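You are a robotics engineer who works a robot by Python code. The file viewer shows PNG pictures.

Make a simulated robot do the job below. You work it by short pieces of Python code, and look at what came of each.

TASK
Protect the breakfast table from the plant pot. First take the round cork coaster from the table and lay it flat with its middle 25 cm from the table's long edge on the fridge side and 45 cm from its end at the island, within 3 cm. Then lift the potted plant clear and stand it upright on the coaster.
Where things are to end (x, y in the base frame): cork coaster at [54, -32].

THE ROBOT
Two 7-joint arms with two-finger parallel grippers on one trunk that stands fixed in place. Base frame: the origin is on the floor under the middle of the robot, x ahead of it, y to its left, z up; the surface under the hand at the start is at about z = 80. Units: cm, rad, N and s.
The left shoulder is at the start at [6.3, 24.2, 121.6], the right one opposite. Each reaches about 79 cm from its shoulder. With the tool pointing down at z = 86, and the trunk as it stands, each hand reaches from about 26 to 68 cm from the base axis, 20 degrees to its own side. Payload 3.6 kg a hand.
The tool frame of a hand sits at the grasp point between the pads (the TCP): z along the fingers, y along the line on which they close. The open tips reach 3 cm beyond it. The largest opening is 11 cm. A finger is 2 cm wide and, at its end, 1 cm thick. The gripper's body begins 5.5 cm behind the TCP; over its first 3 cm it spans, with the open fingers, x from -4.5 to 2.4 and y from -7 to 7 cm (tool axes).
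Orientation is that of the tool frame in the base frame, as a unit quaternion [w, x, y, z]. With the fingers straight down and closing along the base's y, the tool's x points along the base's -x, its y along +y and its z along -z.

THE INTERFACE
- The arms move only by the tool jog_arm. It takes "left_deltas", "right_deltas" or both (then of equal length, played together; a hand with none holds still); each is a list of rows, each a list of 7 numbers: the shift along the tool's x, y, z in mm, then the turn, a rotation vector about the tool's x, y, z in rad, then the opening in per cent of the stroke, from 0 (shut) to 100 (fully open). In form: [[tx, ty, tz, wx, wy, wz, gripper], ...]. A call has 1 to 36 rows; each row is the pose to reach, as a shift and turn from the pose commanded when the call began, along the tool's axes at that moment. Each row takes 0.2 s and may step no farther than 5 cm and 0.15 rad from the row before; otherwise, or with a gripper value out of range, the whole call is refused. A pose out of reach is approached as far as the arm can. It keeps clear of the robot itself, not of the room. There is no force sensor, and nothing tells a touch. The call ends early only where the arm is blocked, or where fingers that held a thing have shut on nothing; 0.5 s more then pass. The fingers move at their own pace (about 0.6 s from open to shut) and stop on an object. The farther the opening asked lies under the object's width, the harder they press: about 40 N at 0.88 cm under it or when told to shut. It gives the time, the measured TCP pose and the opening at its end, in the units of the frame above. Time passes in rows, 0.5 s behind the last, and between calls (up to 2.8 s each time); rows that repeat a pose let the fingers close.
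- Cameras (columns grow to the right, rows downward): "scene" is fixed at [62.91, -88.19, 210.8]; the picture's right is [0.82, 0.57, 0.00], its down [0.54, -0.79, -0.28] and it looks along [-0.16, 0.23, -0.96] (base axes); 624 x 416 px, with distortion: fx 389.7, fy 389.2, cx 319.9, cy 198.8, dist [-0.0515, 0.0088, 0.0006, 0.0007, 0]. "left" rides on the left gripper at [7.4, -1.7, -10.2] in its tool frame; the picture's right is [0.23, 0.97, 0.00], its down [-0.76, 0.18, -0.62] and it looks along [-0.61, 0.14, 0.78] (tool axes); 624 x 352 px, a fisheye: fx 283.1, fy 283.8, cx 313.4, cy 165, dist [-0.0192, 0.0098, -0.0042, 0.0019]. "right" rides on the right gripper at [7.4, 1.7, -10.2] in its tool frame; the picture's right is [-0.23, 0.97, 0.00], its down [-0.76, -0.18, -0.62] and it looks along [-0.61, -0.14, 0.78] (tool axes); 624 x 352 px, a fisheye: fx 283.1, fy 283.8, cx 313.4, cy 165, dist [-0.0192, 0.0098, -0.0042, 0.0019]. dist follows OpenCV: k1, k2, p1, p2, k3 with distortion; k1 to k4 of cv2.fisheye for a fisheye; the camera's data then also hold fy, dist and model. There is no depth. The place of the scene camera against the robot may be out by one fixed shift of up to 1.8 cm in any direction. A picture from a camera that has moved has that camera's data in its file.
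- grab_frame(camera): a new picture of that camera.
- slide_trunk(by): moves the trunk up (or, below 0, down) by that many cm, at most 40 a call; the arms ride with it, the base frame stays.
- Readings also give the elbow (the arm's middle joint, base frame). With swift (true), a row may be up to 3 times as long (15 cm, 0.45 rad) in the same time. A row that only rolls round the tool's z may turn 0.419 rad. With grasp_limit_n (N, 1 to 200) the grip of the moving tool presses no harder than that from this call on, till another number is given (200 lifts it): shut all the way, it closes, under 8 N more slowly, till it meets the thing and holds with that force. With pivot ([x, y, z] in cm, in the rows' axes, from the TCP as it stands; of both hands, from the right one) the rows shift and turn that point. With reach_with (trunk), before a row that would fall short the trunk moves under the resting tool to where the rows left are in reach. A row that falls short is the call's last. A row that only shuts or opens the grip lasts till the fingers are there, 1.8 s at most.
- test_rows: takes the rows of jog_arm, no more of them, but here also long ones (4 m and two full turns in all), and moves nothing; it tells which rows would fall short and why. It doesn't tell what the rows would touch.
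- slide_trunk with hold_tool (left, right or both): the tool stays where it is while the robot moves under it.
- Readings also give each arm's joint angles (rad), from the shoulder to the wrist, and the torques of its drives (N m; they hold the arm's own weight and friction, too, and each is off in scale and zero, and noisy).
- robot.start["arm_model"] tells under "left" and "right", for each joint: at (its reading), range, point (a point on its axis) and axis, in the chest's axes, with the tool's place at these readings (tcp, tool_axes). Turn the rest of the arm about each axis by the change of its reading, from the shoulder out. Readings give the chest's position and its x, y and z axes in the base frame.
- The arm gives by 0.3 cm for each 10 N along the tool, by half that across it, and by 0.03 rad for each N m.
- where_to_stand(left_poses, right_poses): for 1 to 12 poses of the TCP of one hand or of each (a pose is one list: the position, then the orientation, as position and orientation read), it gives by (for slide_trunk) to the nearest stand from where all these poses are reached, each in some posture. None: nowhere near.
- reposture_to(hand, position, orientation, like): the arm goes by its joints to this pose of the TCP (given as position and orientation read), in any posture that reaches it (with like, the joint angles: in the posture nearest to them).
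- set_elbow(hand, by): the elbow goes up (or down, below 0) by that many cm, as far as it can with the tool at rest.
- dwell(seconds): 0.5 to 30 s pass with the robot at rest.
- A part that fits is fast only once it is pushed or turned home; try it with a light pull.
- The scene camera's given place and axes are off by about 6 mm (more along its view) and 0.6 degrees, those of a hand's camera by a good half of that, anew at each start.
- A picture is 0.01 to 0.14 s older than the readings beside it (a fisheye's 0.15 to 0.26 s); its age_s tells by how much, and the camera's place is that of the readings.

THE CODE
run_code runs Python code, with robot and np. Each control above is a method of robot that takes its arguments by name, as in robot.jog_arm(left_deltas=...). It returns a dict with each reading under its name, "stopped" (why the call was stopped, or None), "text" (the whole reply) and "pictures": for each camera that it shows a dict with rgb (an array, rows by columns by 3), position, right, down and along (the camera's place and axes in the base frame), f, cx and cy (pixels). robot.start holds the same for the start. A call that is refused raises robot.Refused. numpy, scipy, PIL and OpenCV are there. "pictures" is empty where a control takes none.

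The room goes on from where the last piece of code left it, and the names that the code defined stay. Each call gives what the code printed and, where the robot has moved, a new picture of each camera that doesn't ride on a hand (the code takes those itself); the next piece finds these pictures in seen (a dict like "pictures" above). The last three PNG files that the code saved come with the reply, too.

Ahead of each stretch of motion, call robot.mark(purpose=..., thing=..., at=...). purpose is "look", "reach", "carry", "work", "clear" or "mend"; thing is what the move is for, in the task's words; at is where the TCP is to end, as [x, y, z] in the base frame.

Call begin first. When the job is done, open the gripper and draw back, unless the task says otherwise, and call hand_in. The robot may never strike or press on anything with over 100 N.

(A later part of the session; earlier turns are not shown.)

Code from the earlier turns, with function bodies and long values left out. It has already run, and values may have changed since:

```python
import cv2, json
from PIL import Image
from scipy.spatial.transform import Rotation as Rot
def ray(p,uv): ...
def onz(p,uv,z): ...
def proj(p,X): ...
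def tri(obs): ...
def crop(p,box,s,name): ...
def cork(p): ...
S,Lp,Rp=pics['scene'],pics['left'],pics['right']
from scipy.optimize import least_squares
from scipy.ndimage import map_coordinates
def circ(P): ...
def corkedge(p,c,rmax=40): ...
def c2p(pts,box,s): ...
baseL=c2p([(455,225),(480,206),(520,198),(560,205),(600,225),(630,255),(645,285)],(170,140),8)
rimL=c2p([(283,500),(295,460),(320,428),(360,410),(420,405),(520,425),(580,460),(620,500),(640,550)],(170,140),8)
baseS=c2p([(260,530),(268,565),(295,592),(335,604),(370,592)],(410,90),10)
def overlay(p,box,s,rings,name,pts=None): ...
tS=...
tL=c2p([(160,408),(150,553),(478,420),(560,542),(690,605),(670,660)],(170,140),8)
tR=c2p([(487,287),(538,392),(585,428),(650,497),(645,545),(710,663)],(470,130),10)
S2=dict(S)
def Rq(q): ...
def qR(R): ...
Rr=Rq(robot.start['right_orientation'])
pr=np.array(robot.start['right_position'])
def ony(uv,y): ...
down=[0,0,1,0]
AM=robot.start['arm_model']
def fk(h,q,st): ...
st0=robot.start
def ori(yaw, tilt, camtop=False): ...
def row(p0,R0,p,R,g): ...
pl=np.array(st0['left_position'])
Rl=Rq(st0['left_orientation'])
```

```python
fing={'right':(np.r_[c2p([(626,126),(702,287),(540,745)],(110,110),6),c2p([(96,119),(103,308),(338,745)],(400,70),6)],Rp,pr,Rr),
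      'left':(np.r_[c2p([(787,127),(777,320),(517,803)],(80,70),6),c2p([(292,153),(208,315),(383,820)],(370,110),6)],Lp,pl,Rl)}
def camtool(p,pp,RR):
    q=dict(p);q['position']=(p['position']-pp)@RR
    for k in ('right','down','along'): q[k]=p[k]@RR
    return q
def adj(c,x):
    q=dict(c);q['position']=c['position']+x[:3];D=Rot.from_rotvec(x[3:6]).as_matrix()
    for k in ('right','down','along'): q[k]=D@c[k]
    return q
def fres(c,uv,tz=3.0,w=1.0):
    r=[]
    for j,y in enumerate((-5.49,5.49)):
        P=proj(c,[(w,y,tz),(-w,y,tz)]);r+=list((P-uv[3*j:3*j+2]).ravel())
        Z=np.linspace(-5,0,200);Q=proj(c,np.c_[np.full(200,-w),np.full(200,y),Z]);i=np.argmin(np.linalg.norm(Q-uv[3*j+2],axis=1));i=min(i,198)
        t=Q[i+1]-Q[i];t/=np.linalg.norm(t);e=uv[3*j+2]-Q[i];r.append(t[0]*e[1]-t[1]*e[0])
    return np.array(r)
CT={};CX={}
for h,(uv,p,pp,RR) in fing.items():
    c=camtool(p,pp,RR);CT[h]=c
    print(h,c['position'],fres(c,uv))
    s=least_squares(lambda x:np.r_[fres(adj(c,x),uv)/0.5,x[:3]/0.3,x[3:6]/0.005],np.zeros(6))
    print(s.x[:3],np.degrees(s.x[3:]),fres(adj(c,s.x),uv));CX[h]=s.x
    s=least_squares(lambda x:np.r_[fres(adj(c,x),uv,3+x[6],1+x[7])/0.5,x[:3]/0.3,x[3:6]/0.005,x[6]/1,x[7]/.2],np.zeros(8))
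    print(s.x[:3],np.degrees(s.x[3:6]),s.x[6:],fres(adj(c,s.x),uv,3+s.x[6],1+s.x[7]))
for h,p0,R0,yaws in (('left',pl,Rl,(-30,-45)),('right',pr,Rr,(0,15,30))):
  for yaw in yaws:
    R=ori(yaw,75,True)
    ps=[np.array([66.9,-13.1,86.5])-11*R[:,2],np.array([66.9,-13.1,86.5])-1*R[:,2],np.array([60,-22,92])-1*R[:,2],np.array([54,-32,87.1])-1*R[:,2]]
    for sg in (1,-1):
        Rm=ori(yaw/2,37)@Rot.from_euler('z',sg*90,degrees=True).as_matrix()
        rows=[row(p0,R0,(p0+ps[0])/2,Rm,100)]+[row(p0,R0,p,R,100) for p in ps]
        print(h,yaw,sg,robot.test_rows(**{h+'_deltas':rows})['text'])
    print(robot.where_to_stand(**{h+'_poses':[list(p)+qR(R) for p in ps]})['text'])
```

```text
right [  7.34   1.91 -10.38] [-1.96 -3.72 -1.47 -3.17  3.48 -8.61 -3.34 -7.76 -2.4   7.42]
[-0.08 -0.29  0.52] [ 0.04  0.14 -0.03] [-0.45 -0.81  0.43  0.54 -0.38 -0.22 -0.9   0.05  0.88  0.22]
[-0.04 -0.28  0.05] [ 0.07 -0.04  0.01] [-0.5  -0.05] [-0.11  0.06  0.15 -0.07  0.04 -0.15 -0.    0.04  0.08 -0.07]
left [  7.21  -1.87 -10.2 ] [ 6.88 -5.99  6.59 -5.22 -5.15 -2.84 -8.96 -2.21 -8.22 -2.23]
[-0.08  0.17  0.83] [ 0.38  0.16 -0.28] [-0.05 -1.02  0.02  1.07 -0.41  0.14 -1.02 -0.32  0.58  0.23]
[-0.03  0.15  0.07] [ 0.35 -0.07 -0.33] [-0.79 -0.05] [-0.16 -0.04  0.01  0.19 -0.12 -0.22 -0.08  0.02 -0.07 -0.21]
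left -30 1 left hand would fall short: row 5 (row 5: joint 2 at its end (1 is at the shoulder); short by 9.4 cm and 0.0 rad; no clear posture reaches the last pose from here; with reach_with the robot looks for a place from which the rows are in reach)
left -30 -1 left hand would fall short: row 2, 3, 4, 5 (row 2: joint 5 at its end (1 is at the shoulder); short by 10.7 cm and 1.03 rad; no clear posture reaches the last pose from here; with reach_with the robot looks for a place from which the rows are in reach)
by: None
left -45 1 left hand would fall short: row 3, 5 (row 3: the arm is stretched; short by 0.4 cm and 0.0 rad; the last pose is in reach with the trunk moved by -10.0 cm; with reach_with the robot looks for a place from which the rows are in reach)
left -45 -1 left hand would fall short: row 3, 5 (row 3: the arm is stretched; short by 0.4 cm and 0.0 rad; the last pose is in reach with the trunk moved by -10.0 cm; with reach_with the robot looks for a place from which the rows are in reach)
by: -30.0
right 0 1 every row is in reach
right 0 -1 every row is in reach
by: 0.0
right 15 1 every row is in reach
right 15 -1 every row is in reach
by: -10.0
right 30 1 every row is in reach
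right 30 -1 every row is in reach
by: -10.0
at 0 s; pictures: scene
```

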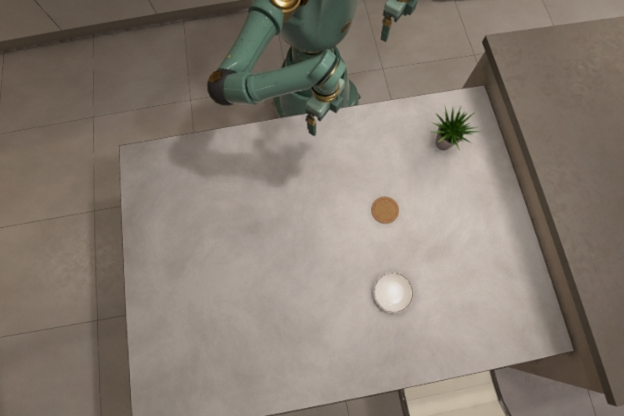

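```python
def swivel(pts):
    s,e,w=pts[1],pts[3],pts[5];n=(w-s)/np.linalg.norm(w-s)
    d=np.array([0,0,-1.]);d-=n*(d@n);d/=np.linalg.norm(d);o=np.cross(d,n)
    v=e-s;return np.degrees(np.arctan2(v@o,v@d))
def ik(h,p,R,q0,st,sw):
    def f(q):
        P,RR,pts=fk(h,q,st)
        return np.r_[P-p,30*Rot.from_matrix(R.T@RR).as_rotvec(),0.05*(swivel(pts)-sw),0.01*(q-q0)]
    s=least_squares(f,q0);return s.x,np.linalg.norm(s.fun[:6])
q0=np.array(st0['right_joint angles']);print(swivel(fk('right',q0,st0)[2]))
def chest(dz,dx,pitch): return {'chest position':[4.45+dx,0,121.78+dz],'chest axes':Rot.from_euler('y',pitch).as_matrix().T}
stl=chest(-15,4,0.2)
def oriR(yaw,tilt,roll): return ori(yaw,tilt)@Rot.from_euler('z',roll,degrees=True).as_matrix()
for sg in (1,-1):
  for sw in (80,50):
    print('sg',sg,'sw',sw)
    keys=[([35,-43,100],0,0,0),([62.6,-46.4,83],0,0,sg*150),([54,-32,83],0,0,sg*150),([56,-17,89],20,77,sg*180),([66,-13.4,86.5],20,77,sg*180),([53,-32.3,87],10,77,sg*180)]
    q=q0.copy()
    for a,b in zip(keys[:-1],keys[1:]):
        for t in np.linspace(0,1,10):
            p=np.array(a[0])*(1-t)+np.array(b[0])*t;ang=np.array(a[1:])*(1-t)+np.array(b[1:])*t
            q,e=ik('right',p,oriR(*ang),q,stl,sw)
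        print(q,round(e,2),fk('right',q,stl)[2][3])
```

```text
72.4146017483325
sg 1 sw 80
[-1.58  2.34  1.85  0.86  2.   -1.92  3.28] 0.0 [ 33.7  -44.67 102.4 ]
[-1.71  2.19  1.9   1.67  2.05 -2.01  3.97] 0.0 [ 29.87 -47.95 100.55]
[-2.07  2.13  1.88  2.25  0.09 -1.    4.79] 0.0 [ 25.42 -49.05  94.82]
[-1.9   2.39  1.75  1.82  0.05 -0.82  4.79] 0.0 [ 32.12 -43.24  94.43]
[-3.06  1.95  2.88  2.26 -0.   -0.68  4.6 ] 0.0 [ 11.68 -52.79  93.79]
sg 1 sw 50
[ 1.33  0.69 -0.65  0.86  1.69 -2.23  3.36] 0.0 [ 34.21 -42.54  97.78]
[ 1.    0.71 -0.55  1.67  2.15 -2.7   4.3 ] 0.0 [ 29.73 -43.41  91.08]
[ 0.51  0.72 -0.57  2.25  0.33 -0.97  4.13] 0.0 [ 20.17 -43.57  83.88]
[ 0.8   0.56 -0.78  1.82  0.26 -0.79  4.12] 0.0 [ 27.75 -38.94  84.96]
[ 0.    0.73  0.06  2.26  0.55 -0.73  3.74] 0.0 [  8.68 -45.17  83.25]
sg -1 sw 80
[-1.58  2.34  1.85  0.86  2.   -1.92 -1.96] 0.0 [ 33.7  -44.66 102.4 ]
[-1.71  2.19  1.9   1.67  2.05 -2.01 -1.27] 0.0 [ 29.88 -47.94 100.55]
[-2.07  2.13  1.88  2.25  0.09 -1.   -1.49] 0.0 [ 25.42 -49.05  94.82]
[-1.9   2.39  1.75  1.82  0.05 -0.82 -1.49] 0.0 [ 32.12 -43.24  94.43]
[-3.06  1.95  2.88  2.26 -0.   -0.68 -1.68] 0.0 [ 11.68 -52.79  93.79]
sg -1 sw 50
[ 1.33  0.69 -0.65  0.86  3.24 -4.05 -0.33] 0.0 [ 34.22 -42.53  97.78]
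[ 1.    0.71 -0.55  1.67  3.   -3.58 -0.09] 0.0 [ 29.74 -43.41  91.08]
[ 0.51  0.72 -0.57  2.25  2.96 -5.31  0.47] 0.0 [ 20.17 -43.57  83.88]
[ 0.8   0.56 -0.78  1.82  2.99 -5.49  0.56] 0.0 [ 27.75 -38.95  84.96]
[ 0.    0.73  0.06  2.26  3.31 -5.55  0.22] 0.0 [  8.68 -45.17  83.25]
at 0 s; pictures: none, as the robot has not moved
```

```python
robot.mark(purpose='reach',thing='cork coaster',at=[62.6,-46.4,83.0])
st=robot.slide_trunk(by=-17)
print(st['text'])
def cur(st,h='right'): return np.array(st[h+'_position']),Rq(st[h+'_orientation'])
views=[]
def grab(c,save=None):
    r=robot.grab_frame(camera=c);p=r['pictures'][c]
    if save:
        im=Image.fromarray(p['rgb']); im.resize((im.width*2,im.height*2),Image.LANCZOS).save(save)
    return p
R1=grab('right','a.png');L1=grab('left','b.png');st1=st
p0,R0=cur(st)
for roll in (-90,-120,-150):
    R=oriR(0,0,roll)
    print(roll,robot.test_rows(right_deltas=[row(p0,R0,[62.6,-46.4,88],R,100),row(p0,R0,[62.6,-46.4,82.6],R,100),row(p0,R0,[58,-39,87],R,100),row(p0,R0,[54,-32,82.6],R,100)])['text'])
sh=fk('right',st['right_joint angles'],st)[2][1];print(sh,np.linalg.norm(sh-[62.6,-46.4,101.8]))
```

```text
t: 2.7
left_position: [34.53, -4.44, 96.49]
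left_orientation: [-0.001, -0.001, 1.0, 0.001]
left_gripper_width: 10.98
left_joint angles: [2.344, 0.08, -1.569, 1.984, -1.642, 1.709, -1.789]
left_joint torques: [10.66, 3.0, 6.3, -2.62, -0.03, -0.06, 0.04]
left_elbow: [40.34, 23.78, 118.4]
right_position: [35.03, -43.38, 97.84]
right_orientation: [-0.001, -0.001, 1.0, -0.002]
right_gripper_width: 10.98
right_joint angles: [0.923, 1.995, -0.386, 2.22, 2.627, -1.922, 1.059]
right_joint torques: [3.82, 7.78, 5.06, -2.79, -0.06, 0.08, -0.03]
right_elbow: [7.76, -52.79, 115.52]
trunk travel left (down, up): [-16.1, 60.2]
chest position: [10.71, -0.06, 104.88]
chest axes: [[0.9547, 0.0001, -0.2976], [0.0, 1.0, 0.0004], [0.2976, -0.0004, 0.9547]]
-90 every row is in reach
-120 every row is in reach
-150 every row is in reach
[ 12.57 -24.2  104.32] 54.79182541742621
at 3 s; pictures: scene, a.png, b.png
```

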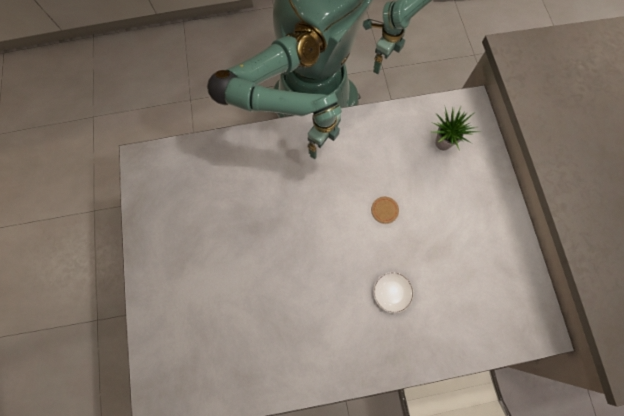

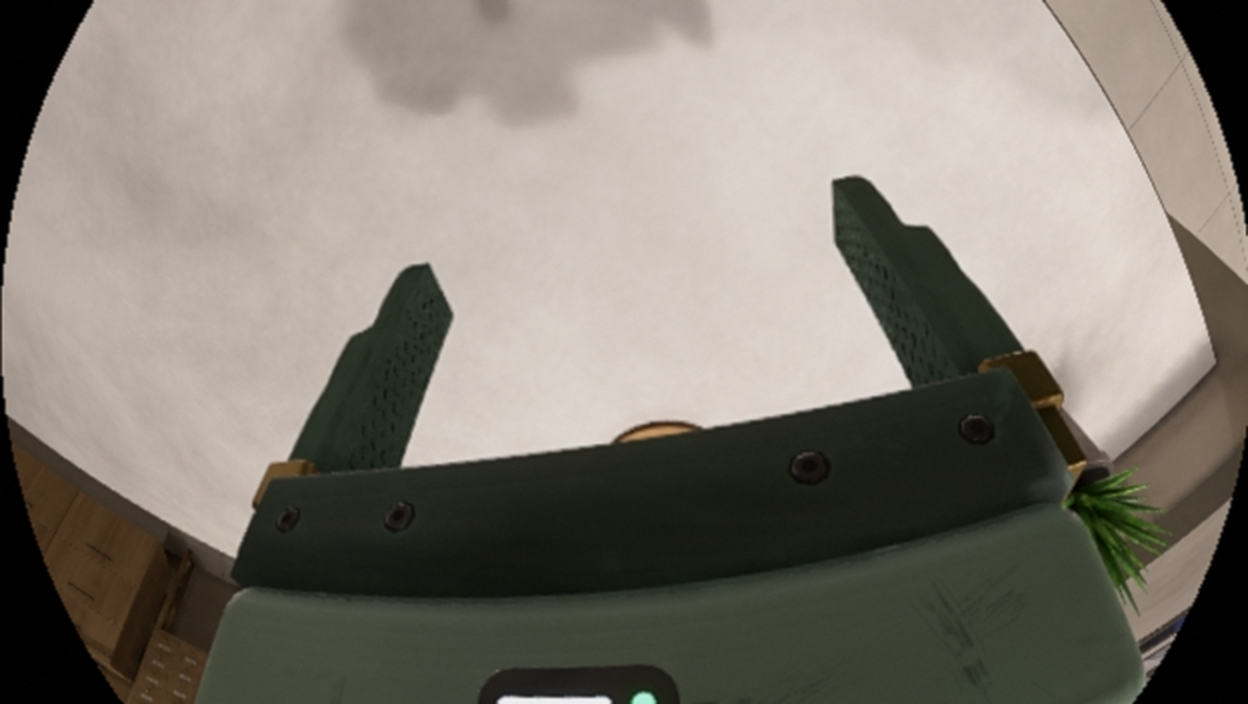

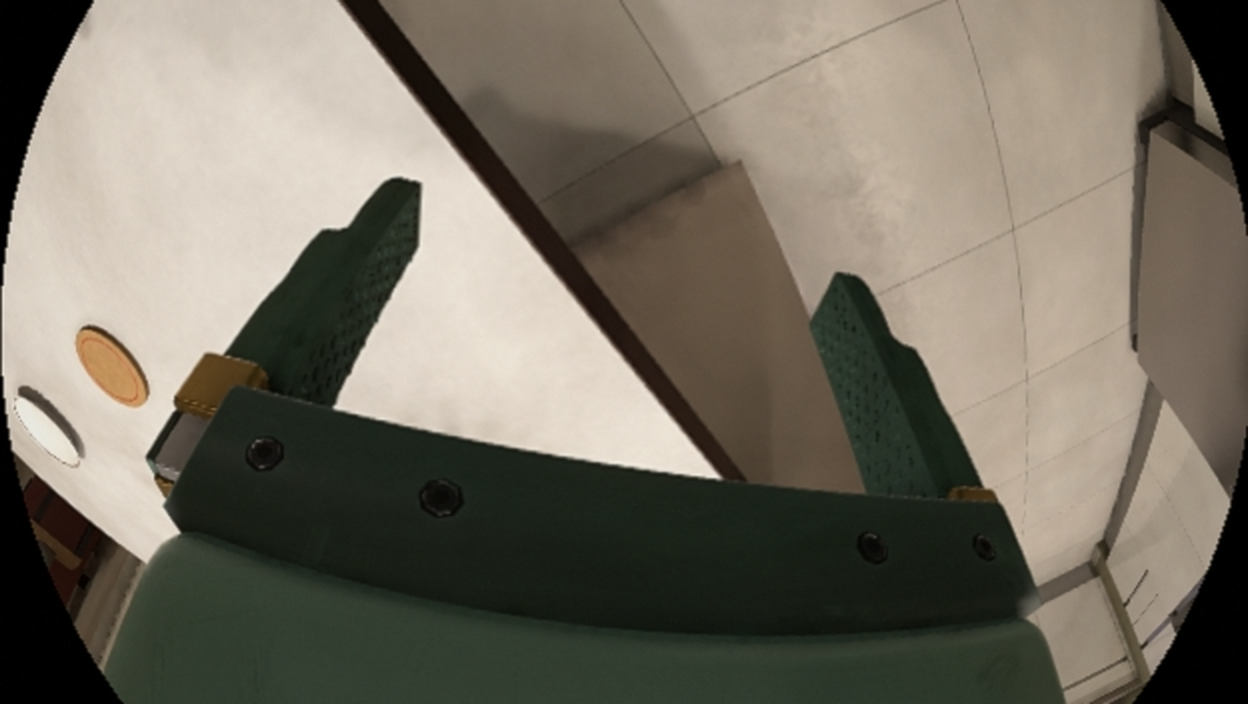

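```python
cmd={'p':np.array([35.03,-43.33,97.8]),'a':np.array([0.,0,0])}
from scipy.ndimage import gaussian_filter1d
def plan(keys,g,vl=3.5,va=0.135,smooth=0.06,ramp=2,nmin=2):
    # keys: (pos, (yaw,tilt,roll)); returns rows and poses
    K=np.array([np.r_[cmd['p'],cmd['a']]]+[np.r_[k[0],k[1]] for k in keys],float)
    def cost(a,b): return max(np.linalg.norm(a[:3]-b[:3])/vl,Rot.from_matrix(oriR(*a[3:]).T@oriR(*b[3:])).magnitude()/va,1e-6)
    s=np.r_[0,np.cumsum([cost(a,b) for a,b in zip(K[:-1],K[1:])])];N=300
    D=np.array([np.interp(np.linspace(0,s[-1],N),s,K[:,i]) for i in range(6)]).T
    if len(K)>2:
        E=np.r_[2*D[0]-D[:0:-1],D,2*D[-1]-D[-2::-1]];D=gaussian_filter1d(E,smooth*N,axis=0)[N-1:2*N-1]
    s=np.r_[0,np.cumsum([cost(a,b) for a,b in zip(D[:-1],D[1:])])]
    n=nmin
    while True:
        i=np.arange(n);w=np.minimum(1,np.minimum(i+1,n-i)/(ramp+0.5))
        if w.sum()>=s[-1]:break
        n+=1
    t=np.cumsum(w)/w.sum()*s[-1]
    W=np.array([np.interp(t,s,D[:,i]) for i in range(6)]).T
    R0=oriR(*cmd['a'])
    return [row(cmd['p'],R0,x[:3],oriR(*x[3:]),g) for x in W],W
def go(rows,W,**kw):
    global st
    st=robot.jog_arm(right_deltas=rows,**kw)
    cmd['p']=W[-1][:3].copy();cmd['a']=W[-1][3:].copy()
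    show(st);return st
def show(st):
    print('stopped',st['stopped'],'t',st['t'])
    for k in ('right_position','right_orientation','right_gripper_width','right_joint angles','right_joint torques','right_elbow','chest position','left_position'): print(k,st[k])
    p,R=cur(st);print('err',p-cmd['p'],np.degrees(Rot.from_matrix(R@oriR(*cmd['a']).T).as_rotvec()))
rows,W=plan([([62.6,-46.4,87.5],(0,0,-110))],100)
print(len(rows));t=robot.test_rows(right_deltas=rows);print(t['text'])
if 'every row' in t['text']:
    go(rows,W)
    R2=grab('right','a.png');L2=grab('left','b.png');st2=st
```

```text
16
every row is in reach
stopped None t 6.3
right_position [62.84, -46.54, 87.62]
right_orientation [0.002, 0.82, -0.573, -0.001]
right_gripper_width 10.98
right_joint angles [-0.885, 2.297, 0.892, 1.052, 2.48, -1.649, -1.344]
right_joint torques [16.1, 3.15, 4.43, -2.52, -0.1, 0.08, -0.03]
right_elbow [33.81, -45.82, 111.13]
chest position [10.75, -0.05, 104.91]
left_position [34.56, -4.38, 96.38]
err [ 0.24 -0.14  0.12] [-0.12  0.23  0.11]
at 6 s; pictures: scene, a.png, b.png
```

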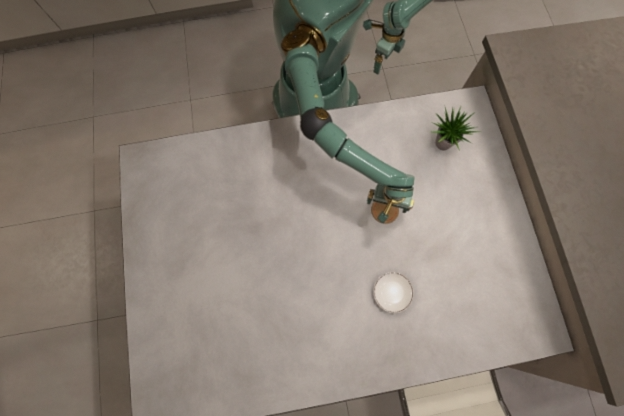

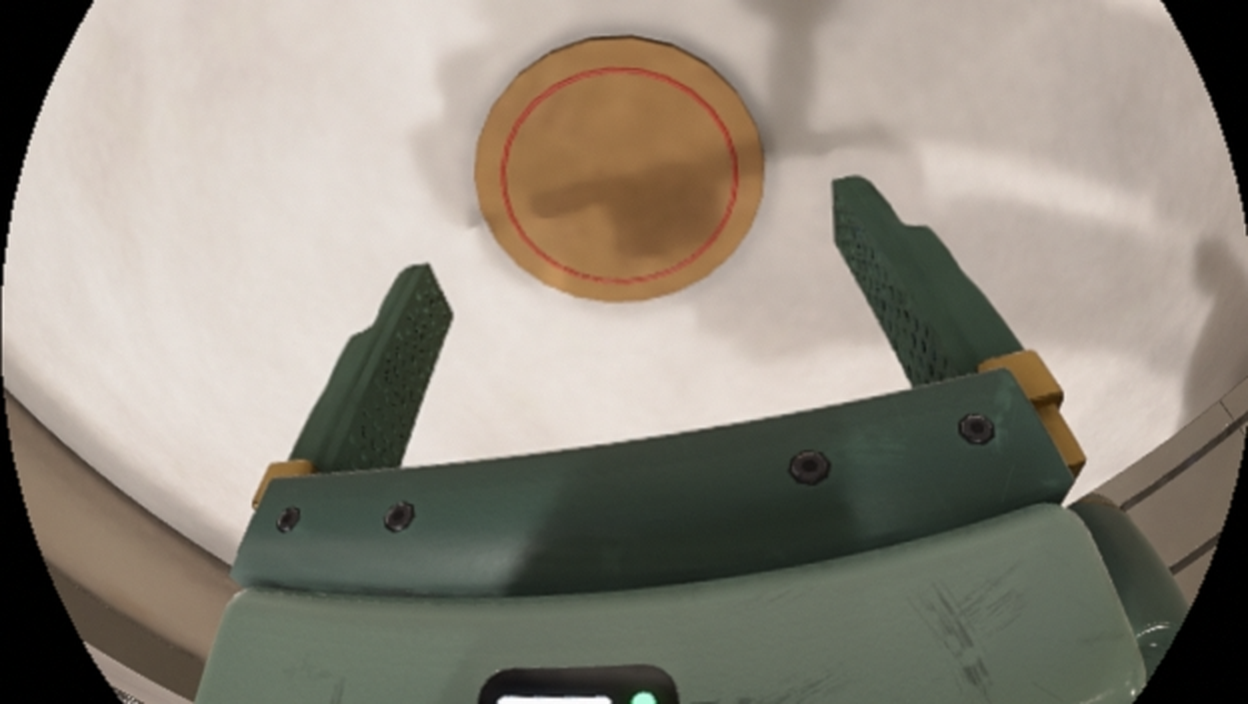

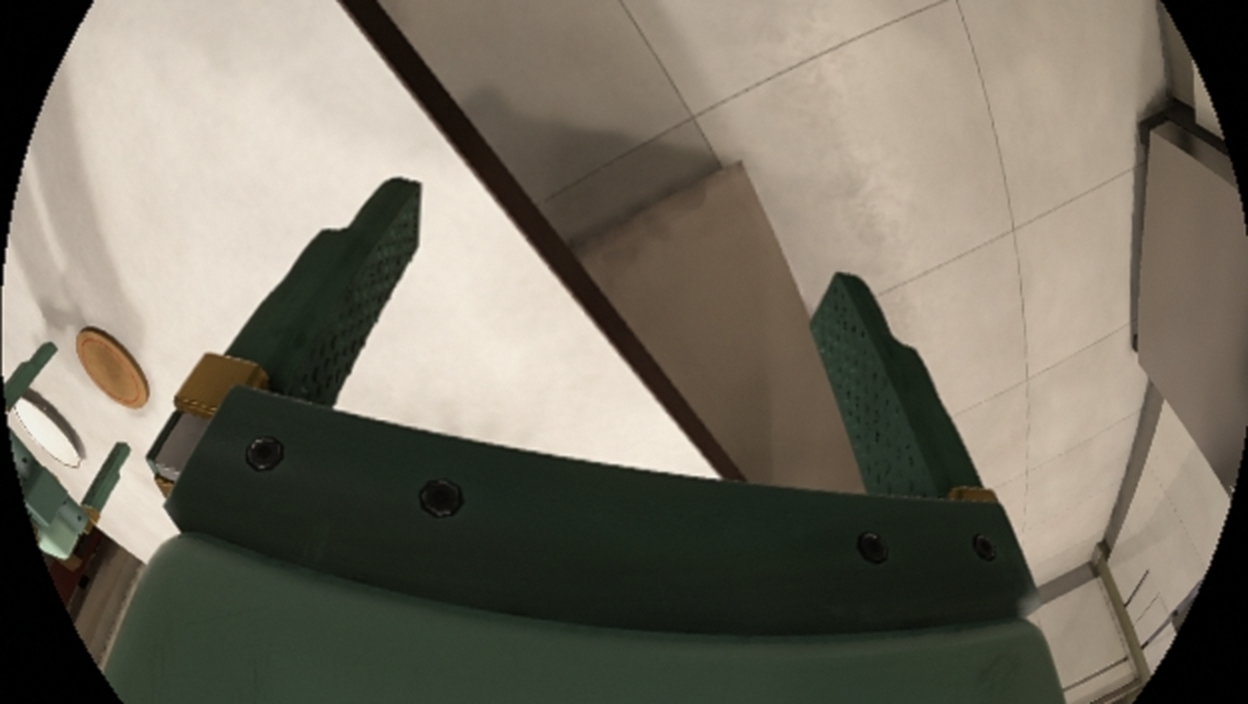

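```python
for h,L in (('right',[(Rp,st0),(R1,st1),(R2,st2)]),('left',[(Lp,st0),(L1,st1),(L2,st2)])):
    for p,s in L:
        c=camtool(p,*cur(s,h));print(h,p['position'],c['position'],np.round(c['along'],4).tolist(),fk(h,s[h+'_joint angles'],s)[0],s[h+'_position'])
def corkedge2(p,c,rmax=100):
    im=p['rgb'].astype(float); f=im[...,2]
    ch=(im[...,0]-im[...,2])/(im.sum(2)+1)
    pts=[]
    for a in np.linspace(0,2*np.pi,72,endpoint=False):
        r=np.arange(0,rmax,0.1); u=c[0]+r*np.cos(a); v=c[1]+r*np.sin(a)
        g=map_coordinates(im[...,0]-im[...,2],[v,u],order=1)
        i=np.argmax(g<42); th=(g[max(i-30,0)]+g[min(i+25,len(g)-1)])/2
        j=max(i-30,0)+np.argmax(g[max(i-30,0):]<th); pts.append((u[j],v[j]))
    return np.array(pts)
obs={'Rp':(Rp,corkedge2(Rp,(328.2,164.1))),'R2':(R2,corkedge2(R2,(310,85))),'Lp':(Lp,corkedge2(Lp,(99.5,132.9))),'L1':(L1,corkedge2(L1,(55.5,183))),'S':(S,corkedge2(S,(384.7,209.6)))}
for k,(p,e) in obs.items():
    for z in (80.3,80.6,80.9,81.2): print(k,z,circ(onz(p,e,z)))
```

```text
right [ 27.69 -41.34 125.14] [  7.34   1.91 -10.38] [-0.6064, -0.1385, 0.783] [ 35.13 -43.17 114.83] [35.03, -43.27, 114.76]
right [ 27.5  -41.48 108.07] [  7.55   1.87 -10.22] [-0.6078, -0.1392, 0.7817] [ 35.   -43.24  97.89] [35.03, -43.38, 97.84]
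right [ 63.63 -53.76  97.85] [  7.06   1.79 -10.22] [-0.6052, -0.1433, 0.7831] [ 62.66 -46.47  87.66] [62.84, -46.54, 87.62]
left [ 27.22  -6.24 123.58] [  7.21  -1.87 -10.2 ] [-0.607, 0.1413, 0.7821] [ 34.59  -4.36 113.47] [34.43, -4.36, 113.38]
left [ 27.22  -6.24 106.76] [  7.33  -1.76 -10.26] [-0.608, 0.1404, 0.7815] [34.51 -4.44 96.57] [34.53, -4.44, 96.49]
left [ 27.29  -6.23 106.55] [  7.31  -1.79 -10.15] [-0.6076, 0.141, 0.7816] [34.57 -4.42 96.51] [34.56, -4.38, 96.38]
Rp 80.3 (array([ 63.17, -46.46]), np.float64(4.833044385676224), np.float64(0.030881360714796278))
Rp 80.6 (array([ 62.94, -46.42]), np.float64(4.800709119938434), np.float64(0.030674750362110748))
Rp 80.9 (array([ 62.7 , -46.39]), np.float64(4.7683738542005845), np.float64(0.03046814000942477))
Rp 81.2 (array([ 62.46, -46.35]), np.float64(4.736038588461619), np.float64(0.030261529656738704))
R2 80.3 (array([ 62.96, -46.2 ]), np.float64(4.919729329714868), np.float64(0.014994327779490831))
R2 80.6 (array([ 62.97, -46.33]), np.float64(4.835631392455034), np.float64(0.014738014484115467))
R2 80.9 (array([ 62.99, -46.46]), np.float64(4.751533455195537), np.float64(0.014481701188739622))
R2 81.2 (array([ 63.  , -46.59]), np.float64(4.667435517935519), np.float64(0.014225387893363183))
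Lp 80.3 (array([ 62.94, -47.01]), np.float64(4.869794875537374), np.float64(0.05265843715424045))
Lp 80.6 (array([ 62.69, -46.73]), np.float64(4.836039365771698), np.float64(0.05229342950298382))
Lp 80.9 (array([ 62.44, -46.44]), np.float64(4.802283856006237), np.float64(0.05192842185172821))
Lp 81.2 (array([ 62.19, -46.16]), np.float64(4.768528346240567), np.float64(0.05156341420047313))
L1 80.3 (array([ 63.5 , -47.75]), np.float64(5.099591986014713), np.float64(0.10314355485080752))
L1 80.6 (array([ 63.09, -47.28]), np.float64(5.041773482772077), np.float64(0.101974126791258))
L1 80.9 (array([ 62.68, -46.81]), np.float64(4.983954979529359), np.float64(0.10080469873170787))
L1 81.2 (array([ 62.27, -46.34]), np.float64(4.926136476286787), np.float64(0.09963527067215898))
S 80.3 (array([ 61.98, -47.22]), np.float64(4.729362897994007), np.float64(0.027126632771083594))
S 80.6 (array([ 61.98, -47.31]), np.float64(4.718490799378529), np.float64(0.027064272695748022))
S 80.9 (array([ 61.98, -47.4 ]), np.float64(4.707618700762751), np.float64(0.027001912620412273))
S 81.2 (array([ 61.99, -47.5 ]), np.float64(4.696746602146815), np.float64(0.026939552545076753))
at 6 s; pictures: none, as the robot has not moved
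```

```python
def nomcam(h):
    s=1 if h=='right' else -1
    c=dict(CT[h]);c['position']=np.array([7.37,s*1.74,-10.2])
    al=np.array([-0.607,-s*0.1407,0.782]);al/=np.linalg.norm(al)
    ri=np.array([-s*0.2258,0.9742,0]);ri-=al*(ri@al);ri/=np.linalg.norm(ri)
    c['along']=al;c['right']=ri;c['down']=np.cross(al,ri);return c
NC={h:nomcam(h) for h in ('left','right')}
def toolpose(h,p,s):
    # fuse reading, camera pose and FK
    p1,R1_=cur(s,h);c=NC[h]
    M=np.array([p['right'],p['down'],p['along']]).T@np.array([c['right'],c['down'],c['along']])
    p3,R3,_=fk(h,s[h+'_joint angles'],s)
    R=Rot.from_matrix([R1_,M,R3]).mean().as_matrix()
    p2=p['position']-R@c['position']
    return (p1+p2+p3)/3,R
def world(c,pp,RR):
    q=dict(c);q['position']=pp+RR@c['position']
    for k in ('right','down','along'): q[k]=RR@c[k]
    return q
V=[('right',toolpose('right',Rp,st0),obs['Rp'][1],0.06),('right',toolpose('right',R2,st2),obs['R2'][1],0.03),('left',toolpose('left',Lp,st0),obs['Lp'][1],0.15),('left',toolpose('left',L1,st1),obs['L1'][1],0.4)]
def res(x):
    cx,cy,cz,r,tz,w=x[:6];m={'right':x[6:12],'left':x[12:18]};out=[(tz-3)/0.6,(w-1)/0.1]
    for h in m: out+=list(m[h][:3]/0.22)+list(m[h][3:]/0.004)+list(fres(adj(NC[h],m[h]),fing[h][0],tz,w)/0.4)
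    for i,(h,(pp,RR),e,sg) in enumerate(V):
        d=x[18+6*i:24+6*i];out+=list(d[:3]/0.06)+list(d[3:]/0.0015)
        c=adj(world(adj(NC[h],m[h]),pp,RR),d);P=onz(c,e,cz)
        out+=list((np.hypot(P[:,0]-cx,P[:,1]-cy)-r)/(sg*3))
    return np.array(out)
s=least_squares(res,np.r_[62.7,-46.4,80.8,4.75,2.6,1,np.zeros(12+24)])
cov=np.linalg.inv(s.jac.T@s.jac);print(s.x[:6],np.sqrt(np.diag(cov))[:6]);print(s.x[6:9],np.degrees(s.x[9:12]),s.x[12:15],np.degrees(s.x[15:18]))
print('tcp z with tips at coaster top',s.x[2]+s.x[4],np.sqrt(cov[2,2]+cov[4,4]+2*cov[2,4]))
print('now',V[1][1][0],s.x[24:27])
CAL={'right':adj(NC['right'],s.x[6:12]),'left':adj(NC['left'],s.x[12:18])}
def calcam(h,p,s_): 
    q=world(CAL[h],*toolpose(h,p,s_));q['rgb']=p['rgb'];return q
crop(R1,(295,195,365,235),14,'a.png');crop(R2,(270,5,350,45),14,'b.png');crop(L2,(0,150,90,290),7,'c.png')
```

```text
[ 63.02 -46.45  80.91   4.8    2.42   0.95] [0.06 0.06 0.18 0.02 0.15 0.01]
[-0.05 -0.14 -0.21] [-0.12 -0.06 -0.12] [-0.18  0.03  0.29] [ 0.32 -0.11 -0.37]
tcp z with tips at coaster top 83.33347686533799 0.09473341151980179
now [ 62.74 -46.43  87.64] [-0.02 -0.02 -0.02]
at 6 s; pictures: a.png, b.png, c.png
```

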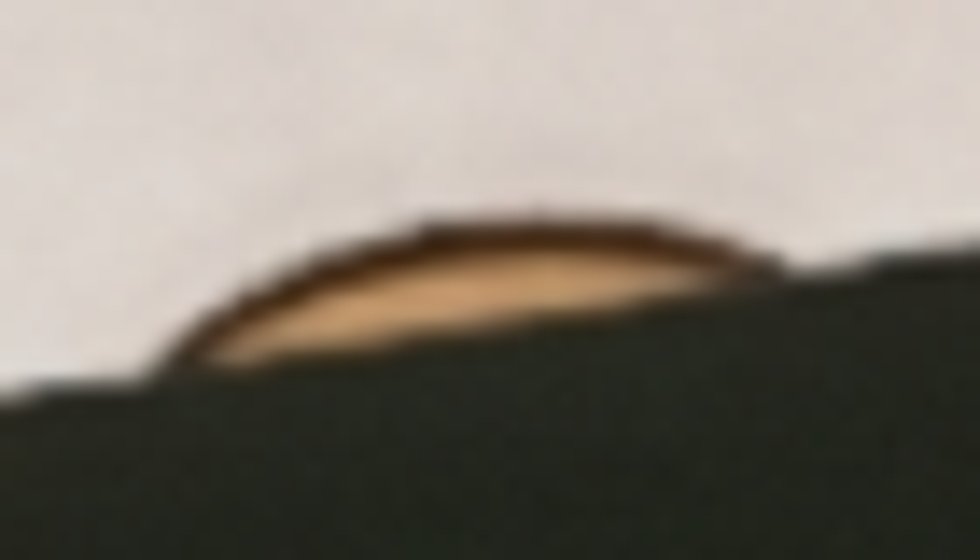

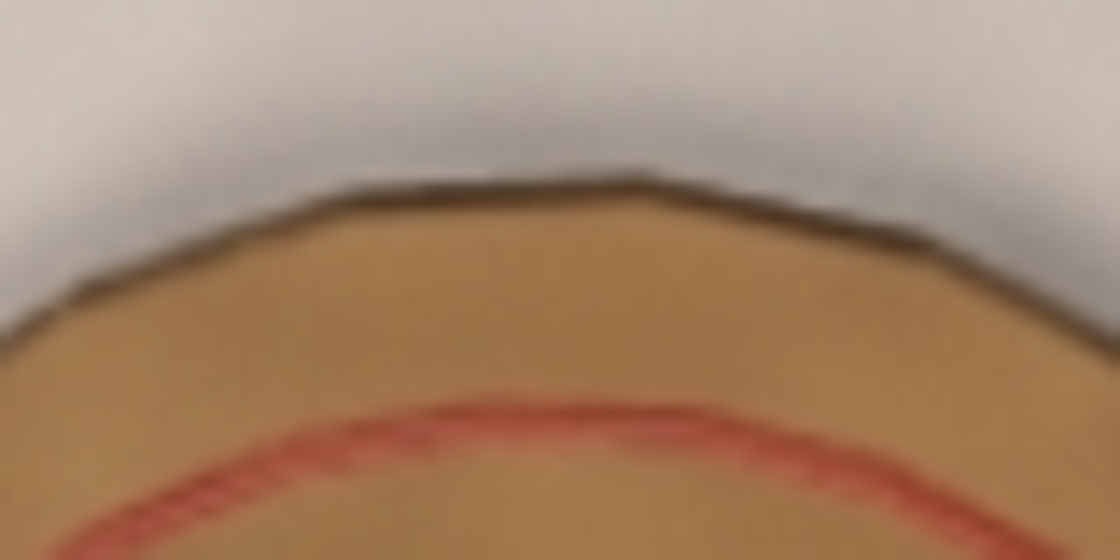

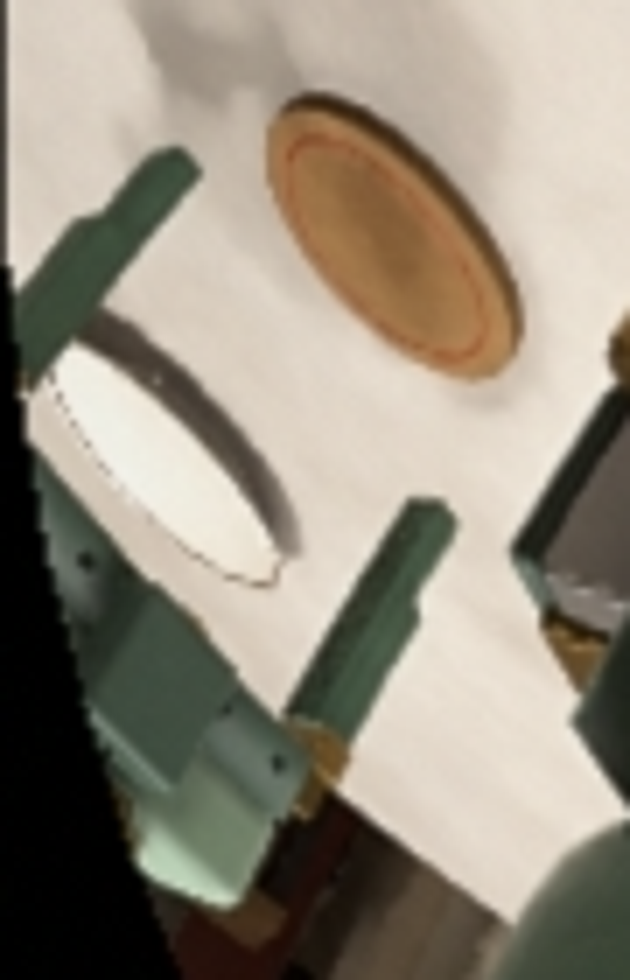

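```python
cmd['p']=np.array([62.72,-46.44,87.61])
robot.mark(purpose='reach',thing='cork coaster',at=[63.02,-46.45,82.92])
rows,W=plan([([63.02,-46.45,85.0],(0,0,-110)),([63.02,-46.45,82.92],(0,0,-110))],100,vl=1.3)
print(W[:,:3]);go(rows,W)
R3=grab('right','a.png');L3=grab('left');st3=st
c=calcam('right',R3,st3);print(toolpose('right',R3,st3)[0])
e=corkedge2(R3,proj(c,[63.02,-46.45,80.9])[0],rmax=120)
for z in (80.7,80.9,81.1): print(z,circ(onz(c,e,z)))
crop(L3,(0,150,90,290),7,'c.png')
```

```text
[[ 62.77 -46.44  87.18]
 [ 62.87 -46.44  86.33]
 [ 62.99 -46.45  85.27]
 [ 63.02 -46.45  84.2 ]
 [ 63.02 -46.45  83.35]
 [ 63.02 -46.45  82.92]]
stopped None t 7.9
right_position [63.04, -46.25, 82.97]
right_orientation [0.001, 0.819, -0.574, 0.001]
right_gripper_width 10.97
right_joint angles [-0.983, 2.311, 0.892, 1.037, 2.429, -1.527, -1.393]
right_joint torques [13.48, 2.95, 3.85, -1.24, 0.15, 0.22, -0.11]
right_elbow [34.66, -45.71, 108.8]
chest position [10.69, -0.02, 104.93]
left_position [34.51, -4.37, 96.41]
err [0.02 0.2  0.05] [-0.16 -0.03 -0.05]
[ 63.02 -46.18  83.04]
80.7 (array([ 62.98, -46.3 ]), np.float64(4.849990599497724), np.float64(0.018685972170296893))
80.9 (array([ 63.  , -46.41]), np.float64(4.774087682017519), np.float64(0.01839353453055276))
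81.1 (array([ 63.01, -46.53]), np.float64(4.698184764535605), np.float64(0.01810109689080838))
at 8 s; pictures: scene, a.png, c.png
```

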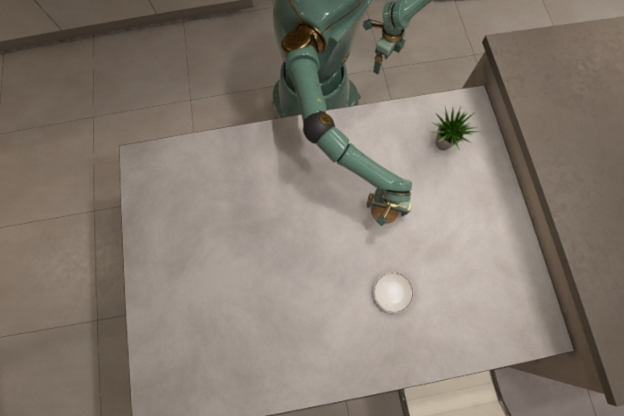

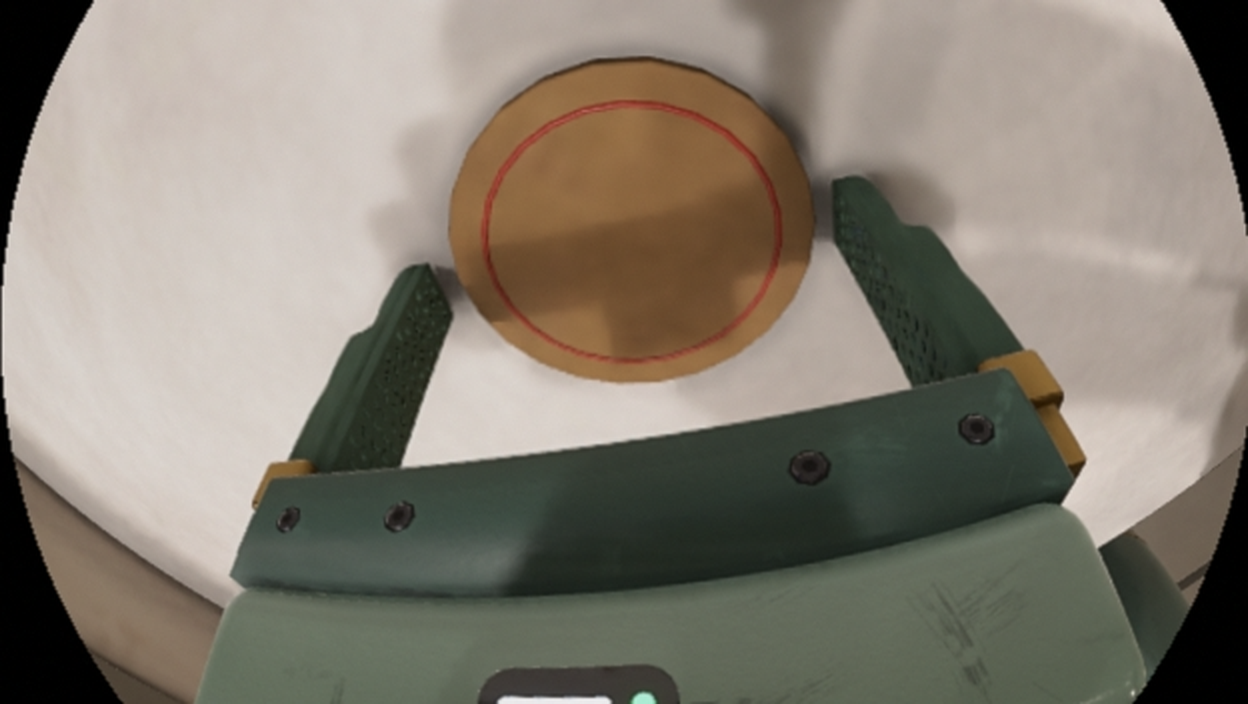

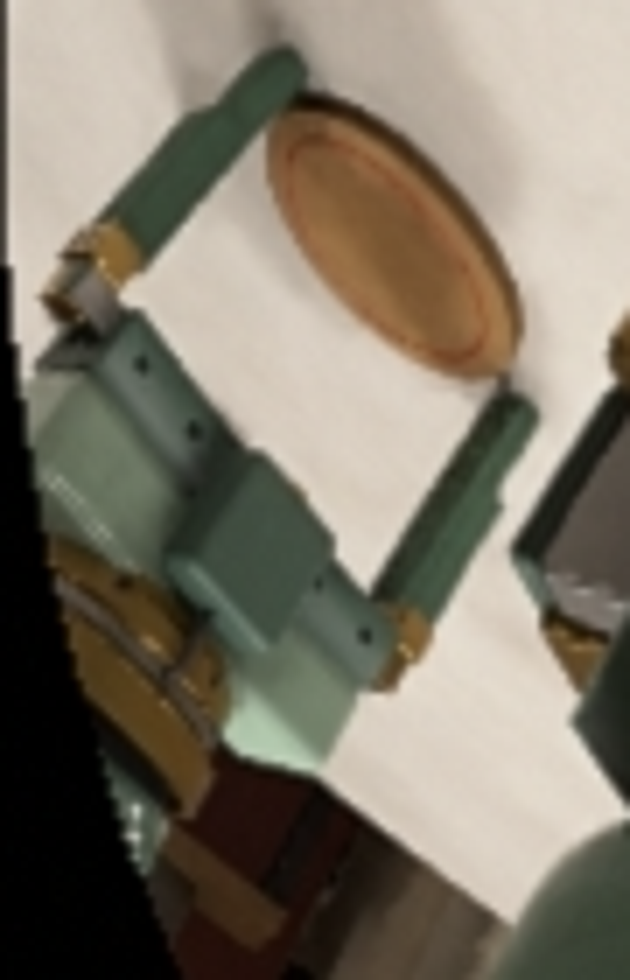

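```python
def grip(g,n=1,**kw):
    return go([[0,0,0,0,0,0,g]]*n,[np.r_[cmd['p'],cmd['a']]],**kw)
grip(0,grasp_limit_n=14)
R4=grab('right','a.png');L4=grab('left');st4=st
crop(L4,(0,150,90,290),7,'c.png')
```

```text
stopped None t 9.3
right_position [63.04, -46.2, 82.97]
right_orientation [0.0, 0.819, -0.574, 0.0]
right_gripper_width 9.42
right_joint angles [-0.983, 2.311, 0.894, 1.035, 2.435, -1.531, -1.393]
right_joint torques [12.89, 1.58, 2.75, -1.77, -0.12, -0.03, -0.04]
right_elbow [34.66, -45.71, 108.8]
chest position [10.7, 0.12, 104.85]
left_position [34.52, -4.35, 96.38]
err [0.02 0.25 0.05] [ 0.    0.   -0.05]
at 9 s; pictures: scene, a.png, c.png
```

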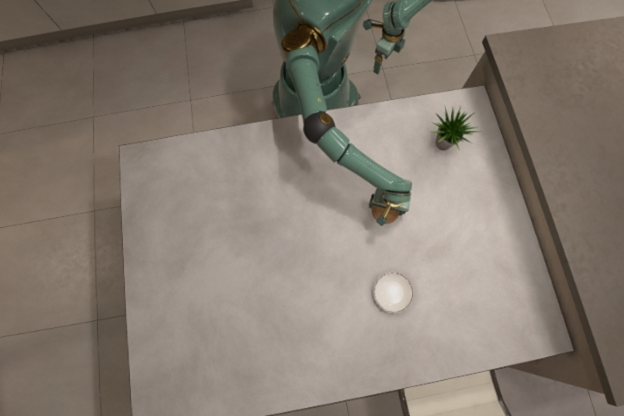

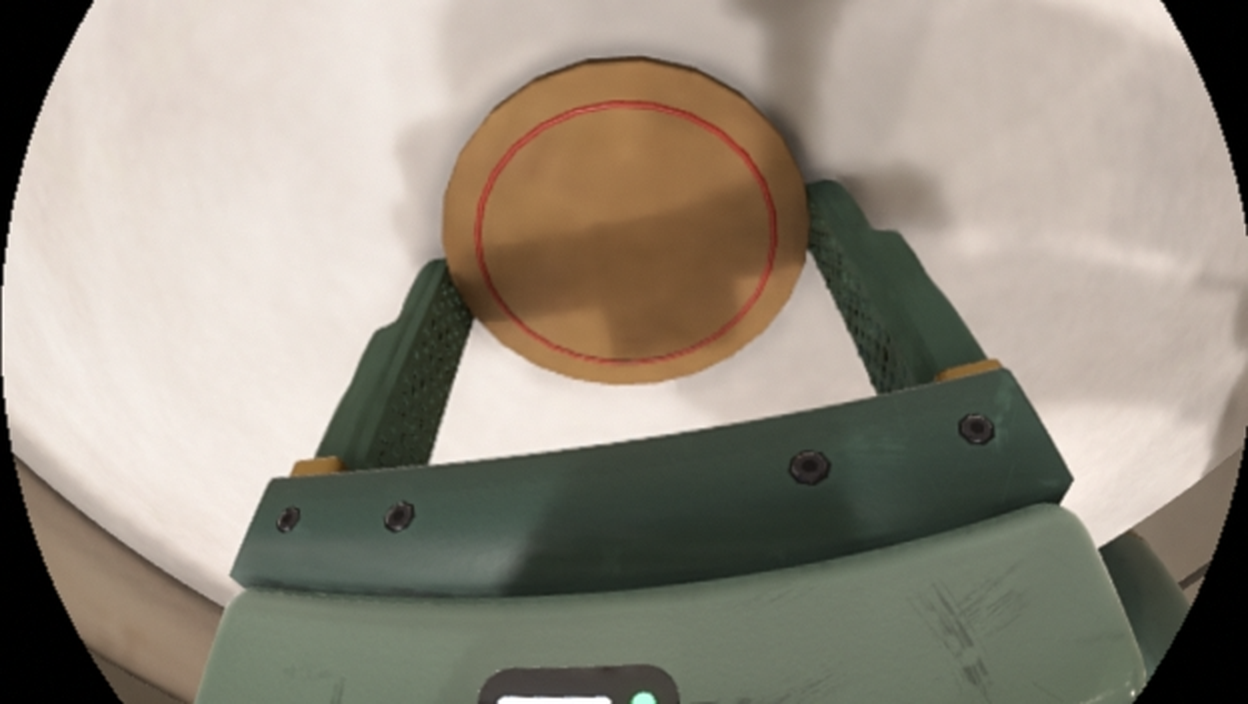

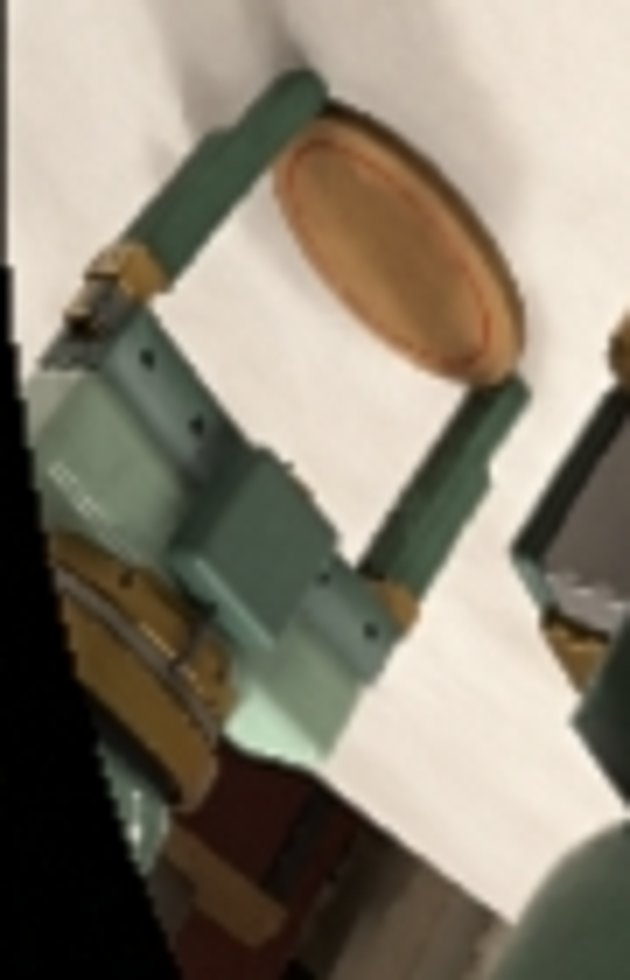

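```python
cmd['p']=np.array([63.03,-46.33,82.93])
A=(0,0,-110)
robot.mark(purpose='carry',thing='cork coaster',at=[54,-31.9,82.98])
rows,W=plan([([63.03,-46.33,89.5],A),([54,-31.9,89.5],A),([54,-31.9,82.98],A)],0,vl=2.2,smooth=0.07,ramp=3)
print(W[:,:3]);t=robot.test_rows(right_deltas=rows);print(t['text'])
if 'every row' in t['text']:
    go(rows,W)
    R5=grab('right','a.png');L5=grab('left','b.png');st5=st
    c=calcam('right',R5,st5);print(toolpose('right',R5,st5)[0])
    e=corkedge2(R5,(313,110),rmax=120)
    print(circ(onz(c,e,80.9)))
```

```text
[[ 63.03 -46.33  83.51]
 [ 63.03 -46.32  84.68]
 [ 62.99 -46.27  86.43]
 [ 62.7  -45.81  88.38]
 [ 61.78 -44.33  89.34]
 [ 60.7  -42.6   89.49]
 [ 59.61 -40.87  89.5 ]
 [ 58.53 -39.14  89.5 ]
 [ 57.44 -37.4   89.5 ]
 [ 56.36 -35.67  89.49]
 [ 55.28 -33.94  89.34]
 [ 54.34 -32.45  88.42]
 [ 54.04 -31.97  86.48]
 [ 54.   -31.91  84.73]
 [ 54.   -31.9   83.56]
 [ 54.   -31.9   82.98]]
every row is in reach
stopped None t 13.1
right_position [53.9, -31.79, 83.01]
right_orientation [0.0, 0.819, -0.573, 0.0]
right_gripper_width 9.45
right_joint angles [-0.763, 2.234, 0.81, 1.796, 2.203, -1.389, -0.801]
right_joint torques [11.58, 3.74, 5.16, -1.95, -0.12, 0.21, -0.08]
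right_elbow [31.71, -47.43, 112.49]
chest position [10.82, 0.08, 104.8]
left_position [34.51, -4.37, 96.39]
err [-0.1   0.11  0.03] [0.   0.   0.04]
[ 53.91 -31.73  83.06]
(array([ 54.  , -31.93]), np.float64(4.780221219003925), np.float64(0.1433574508677127))
at 13 s; pictures: scene, a.png, b.png
```

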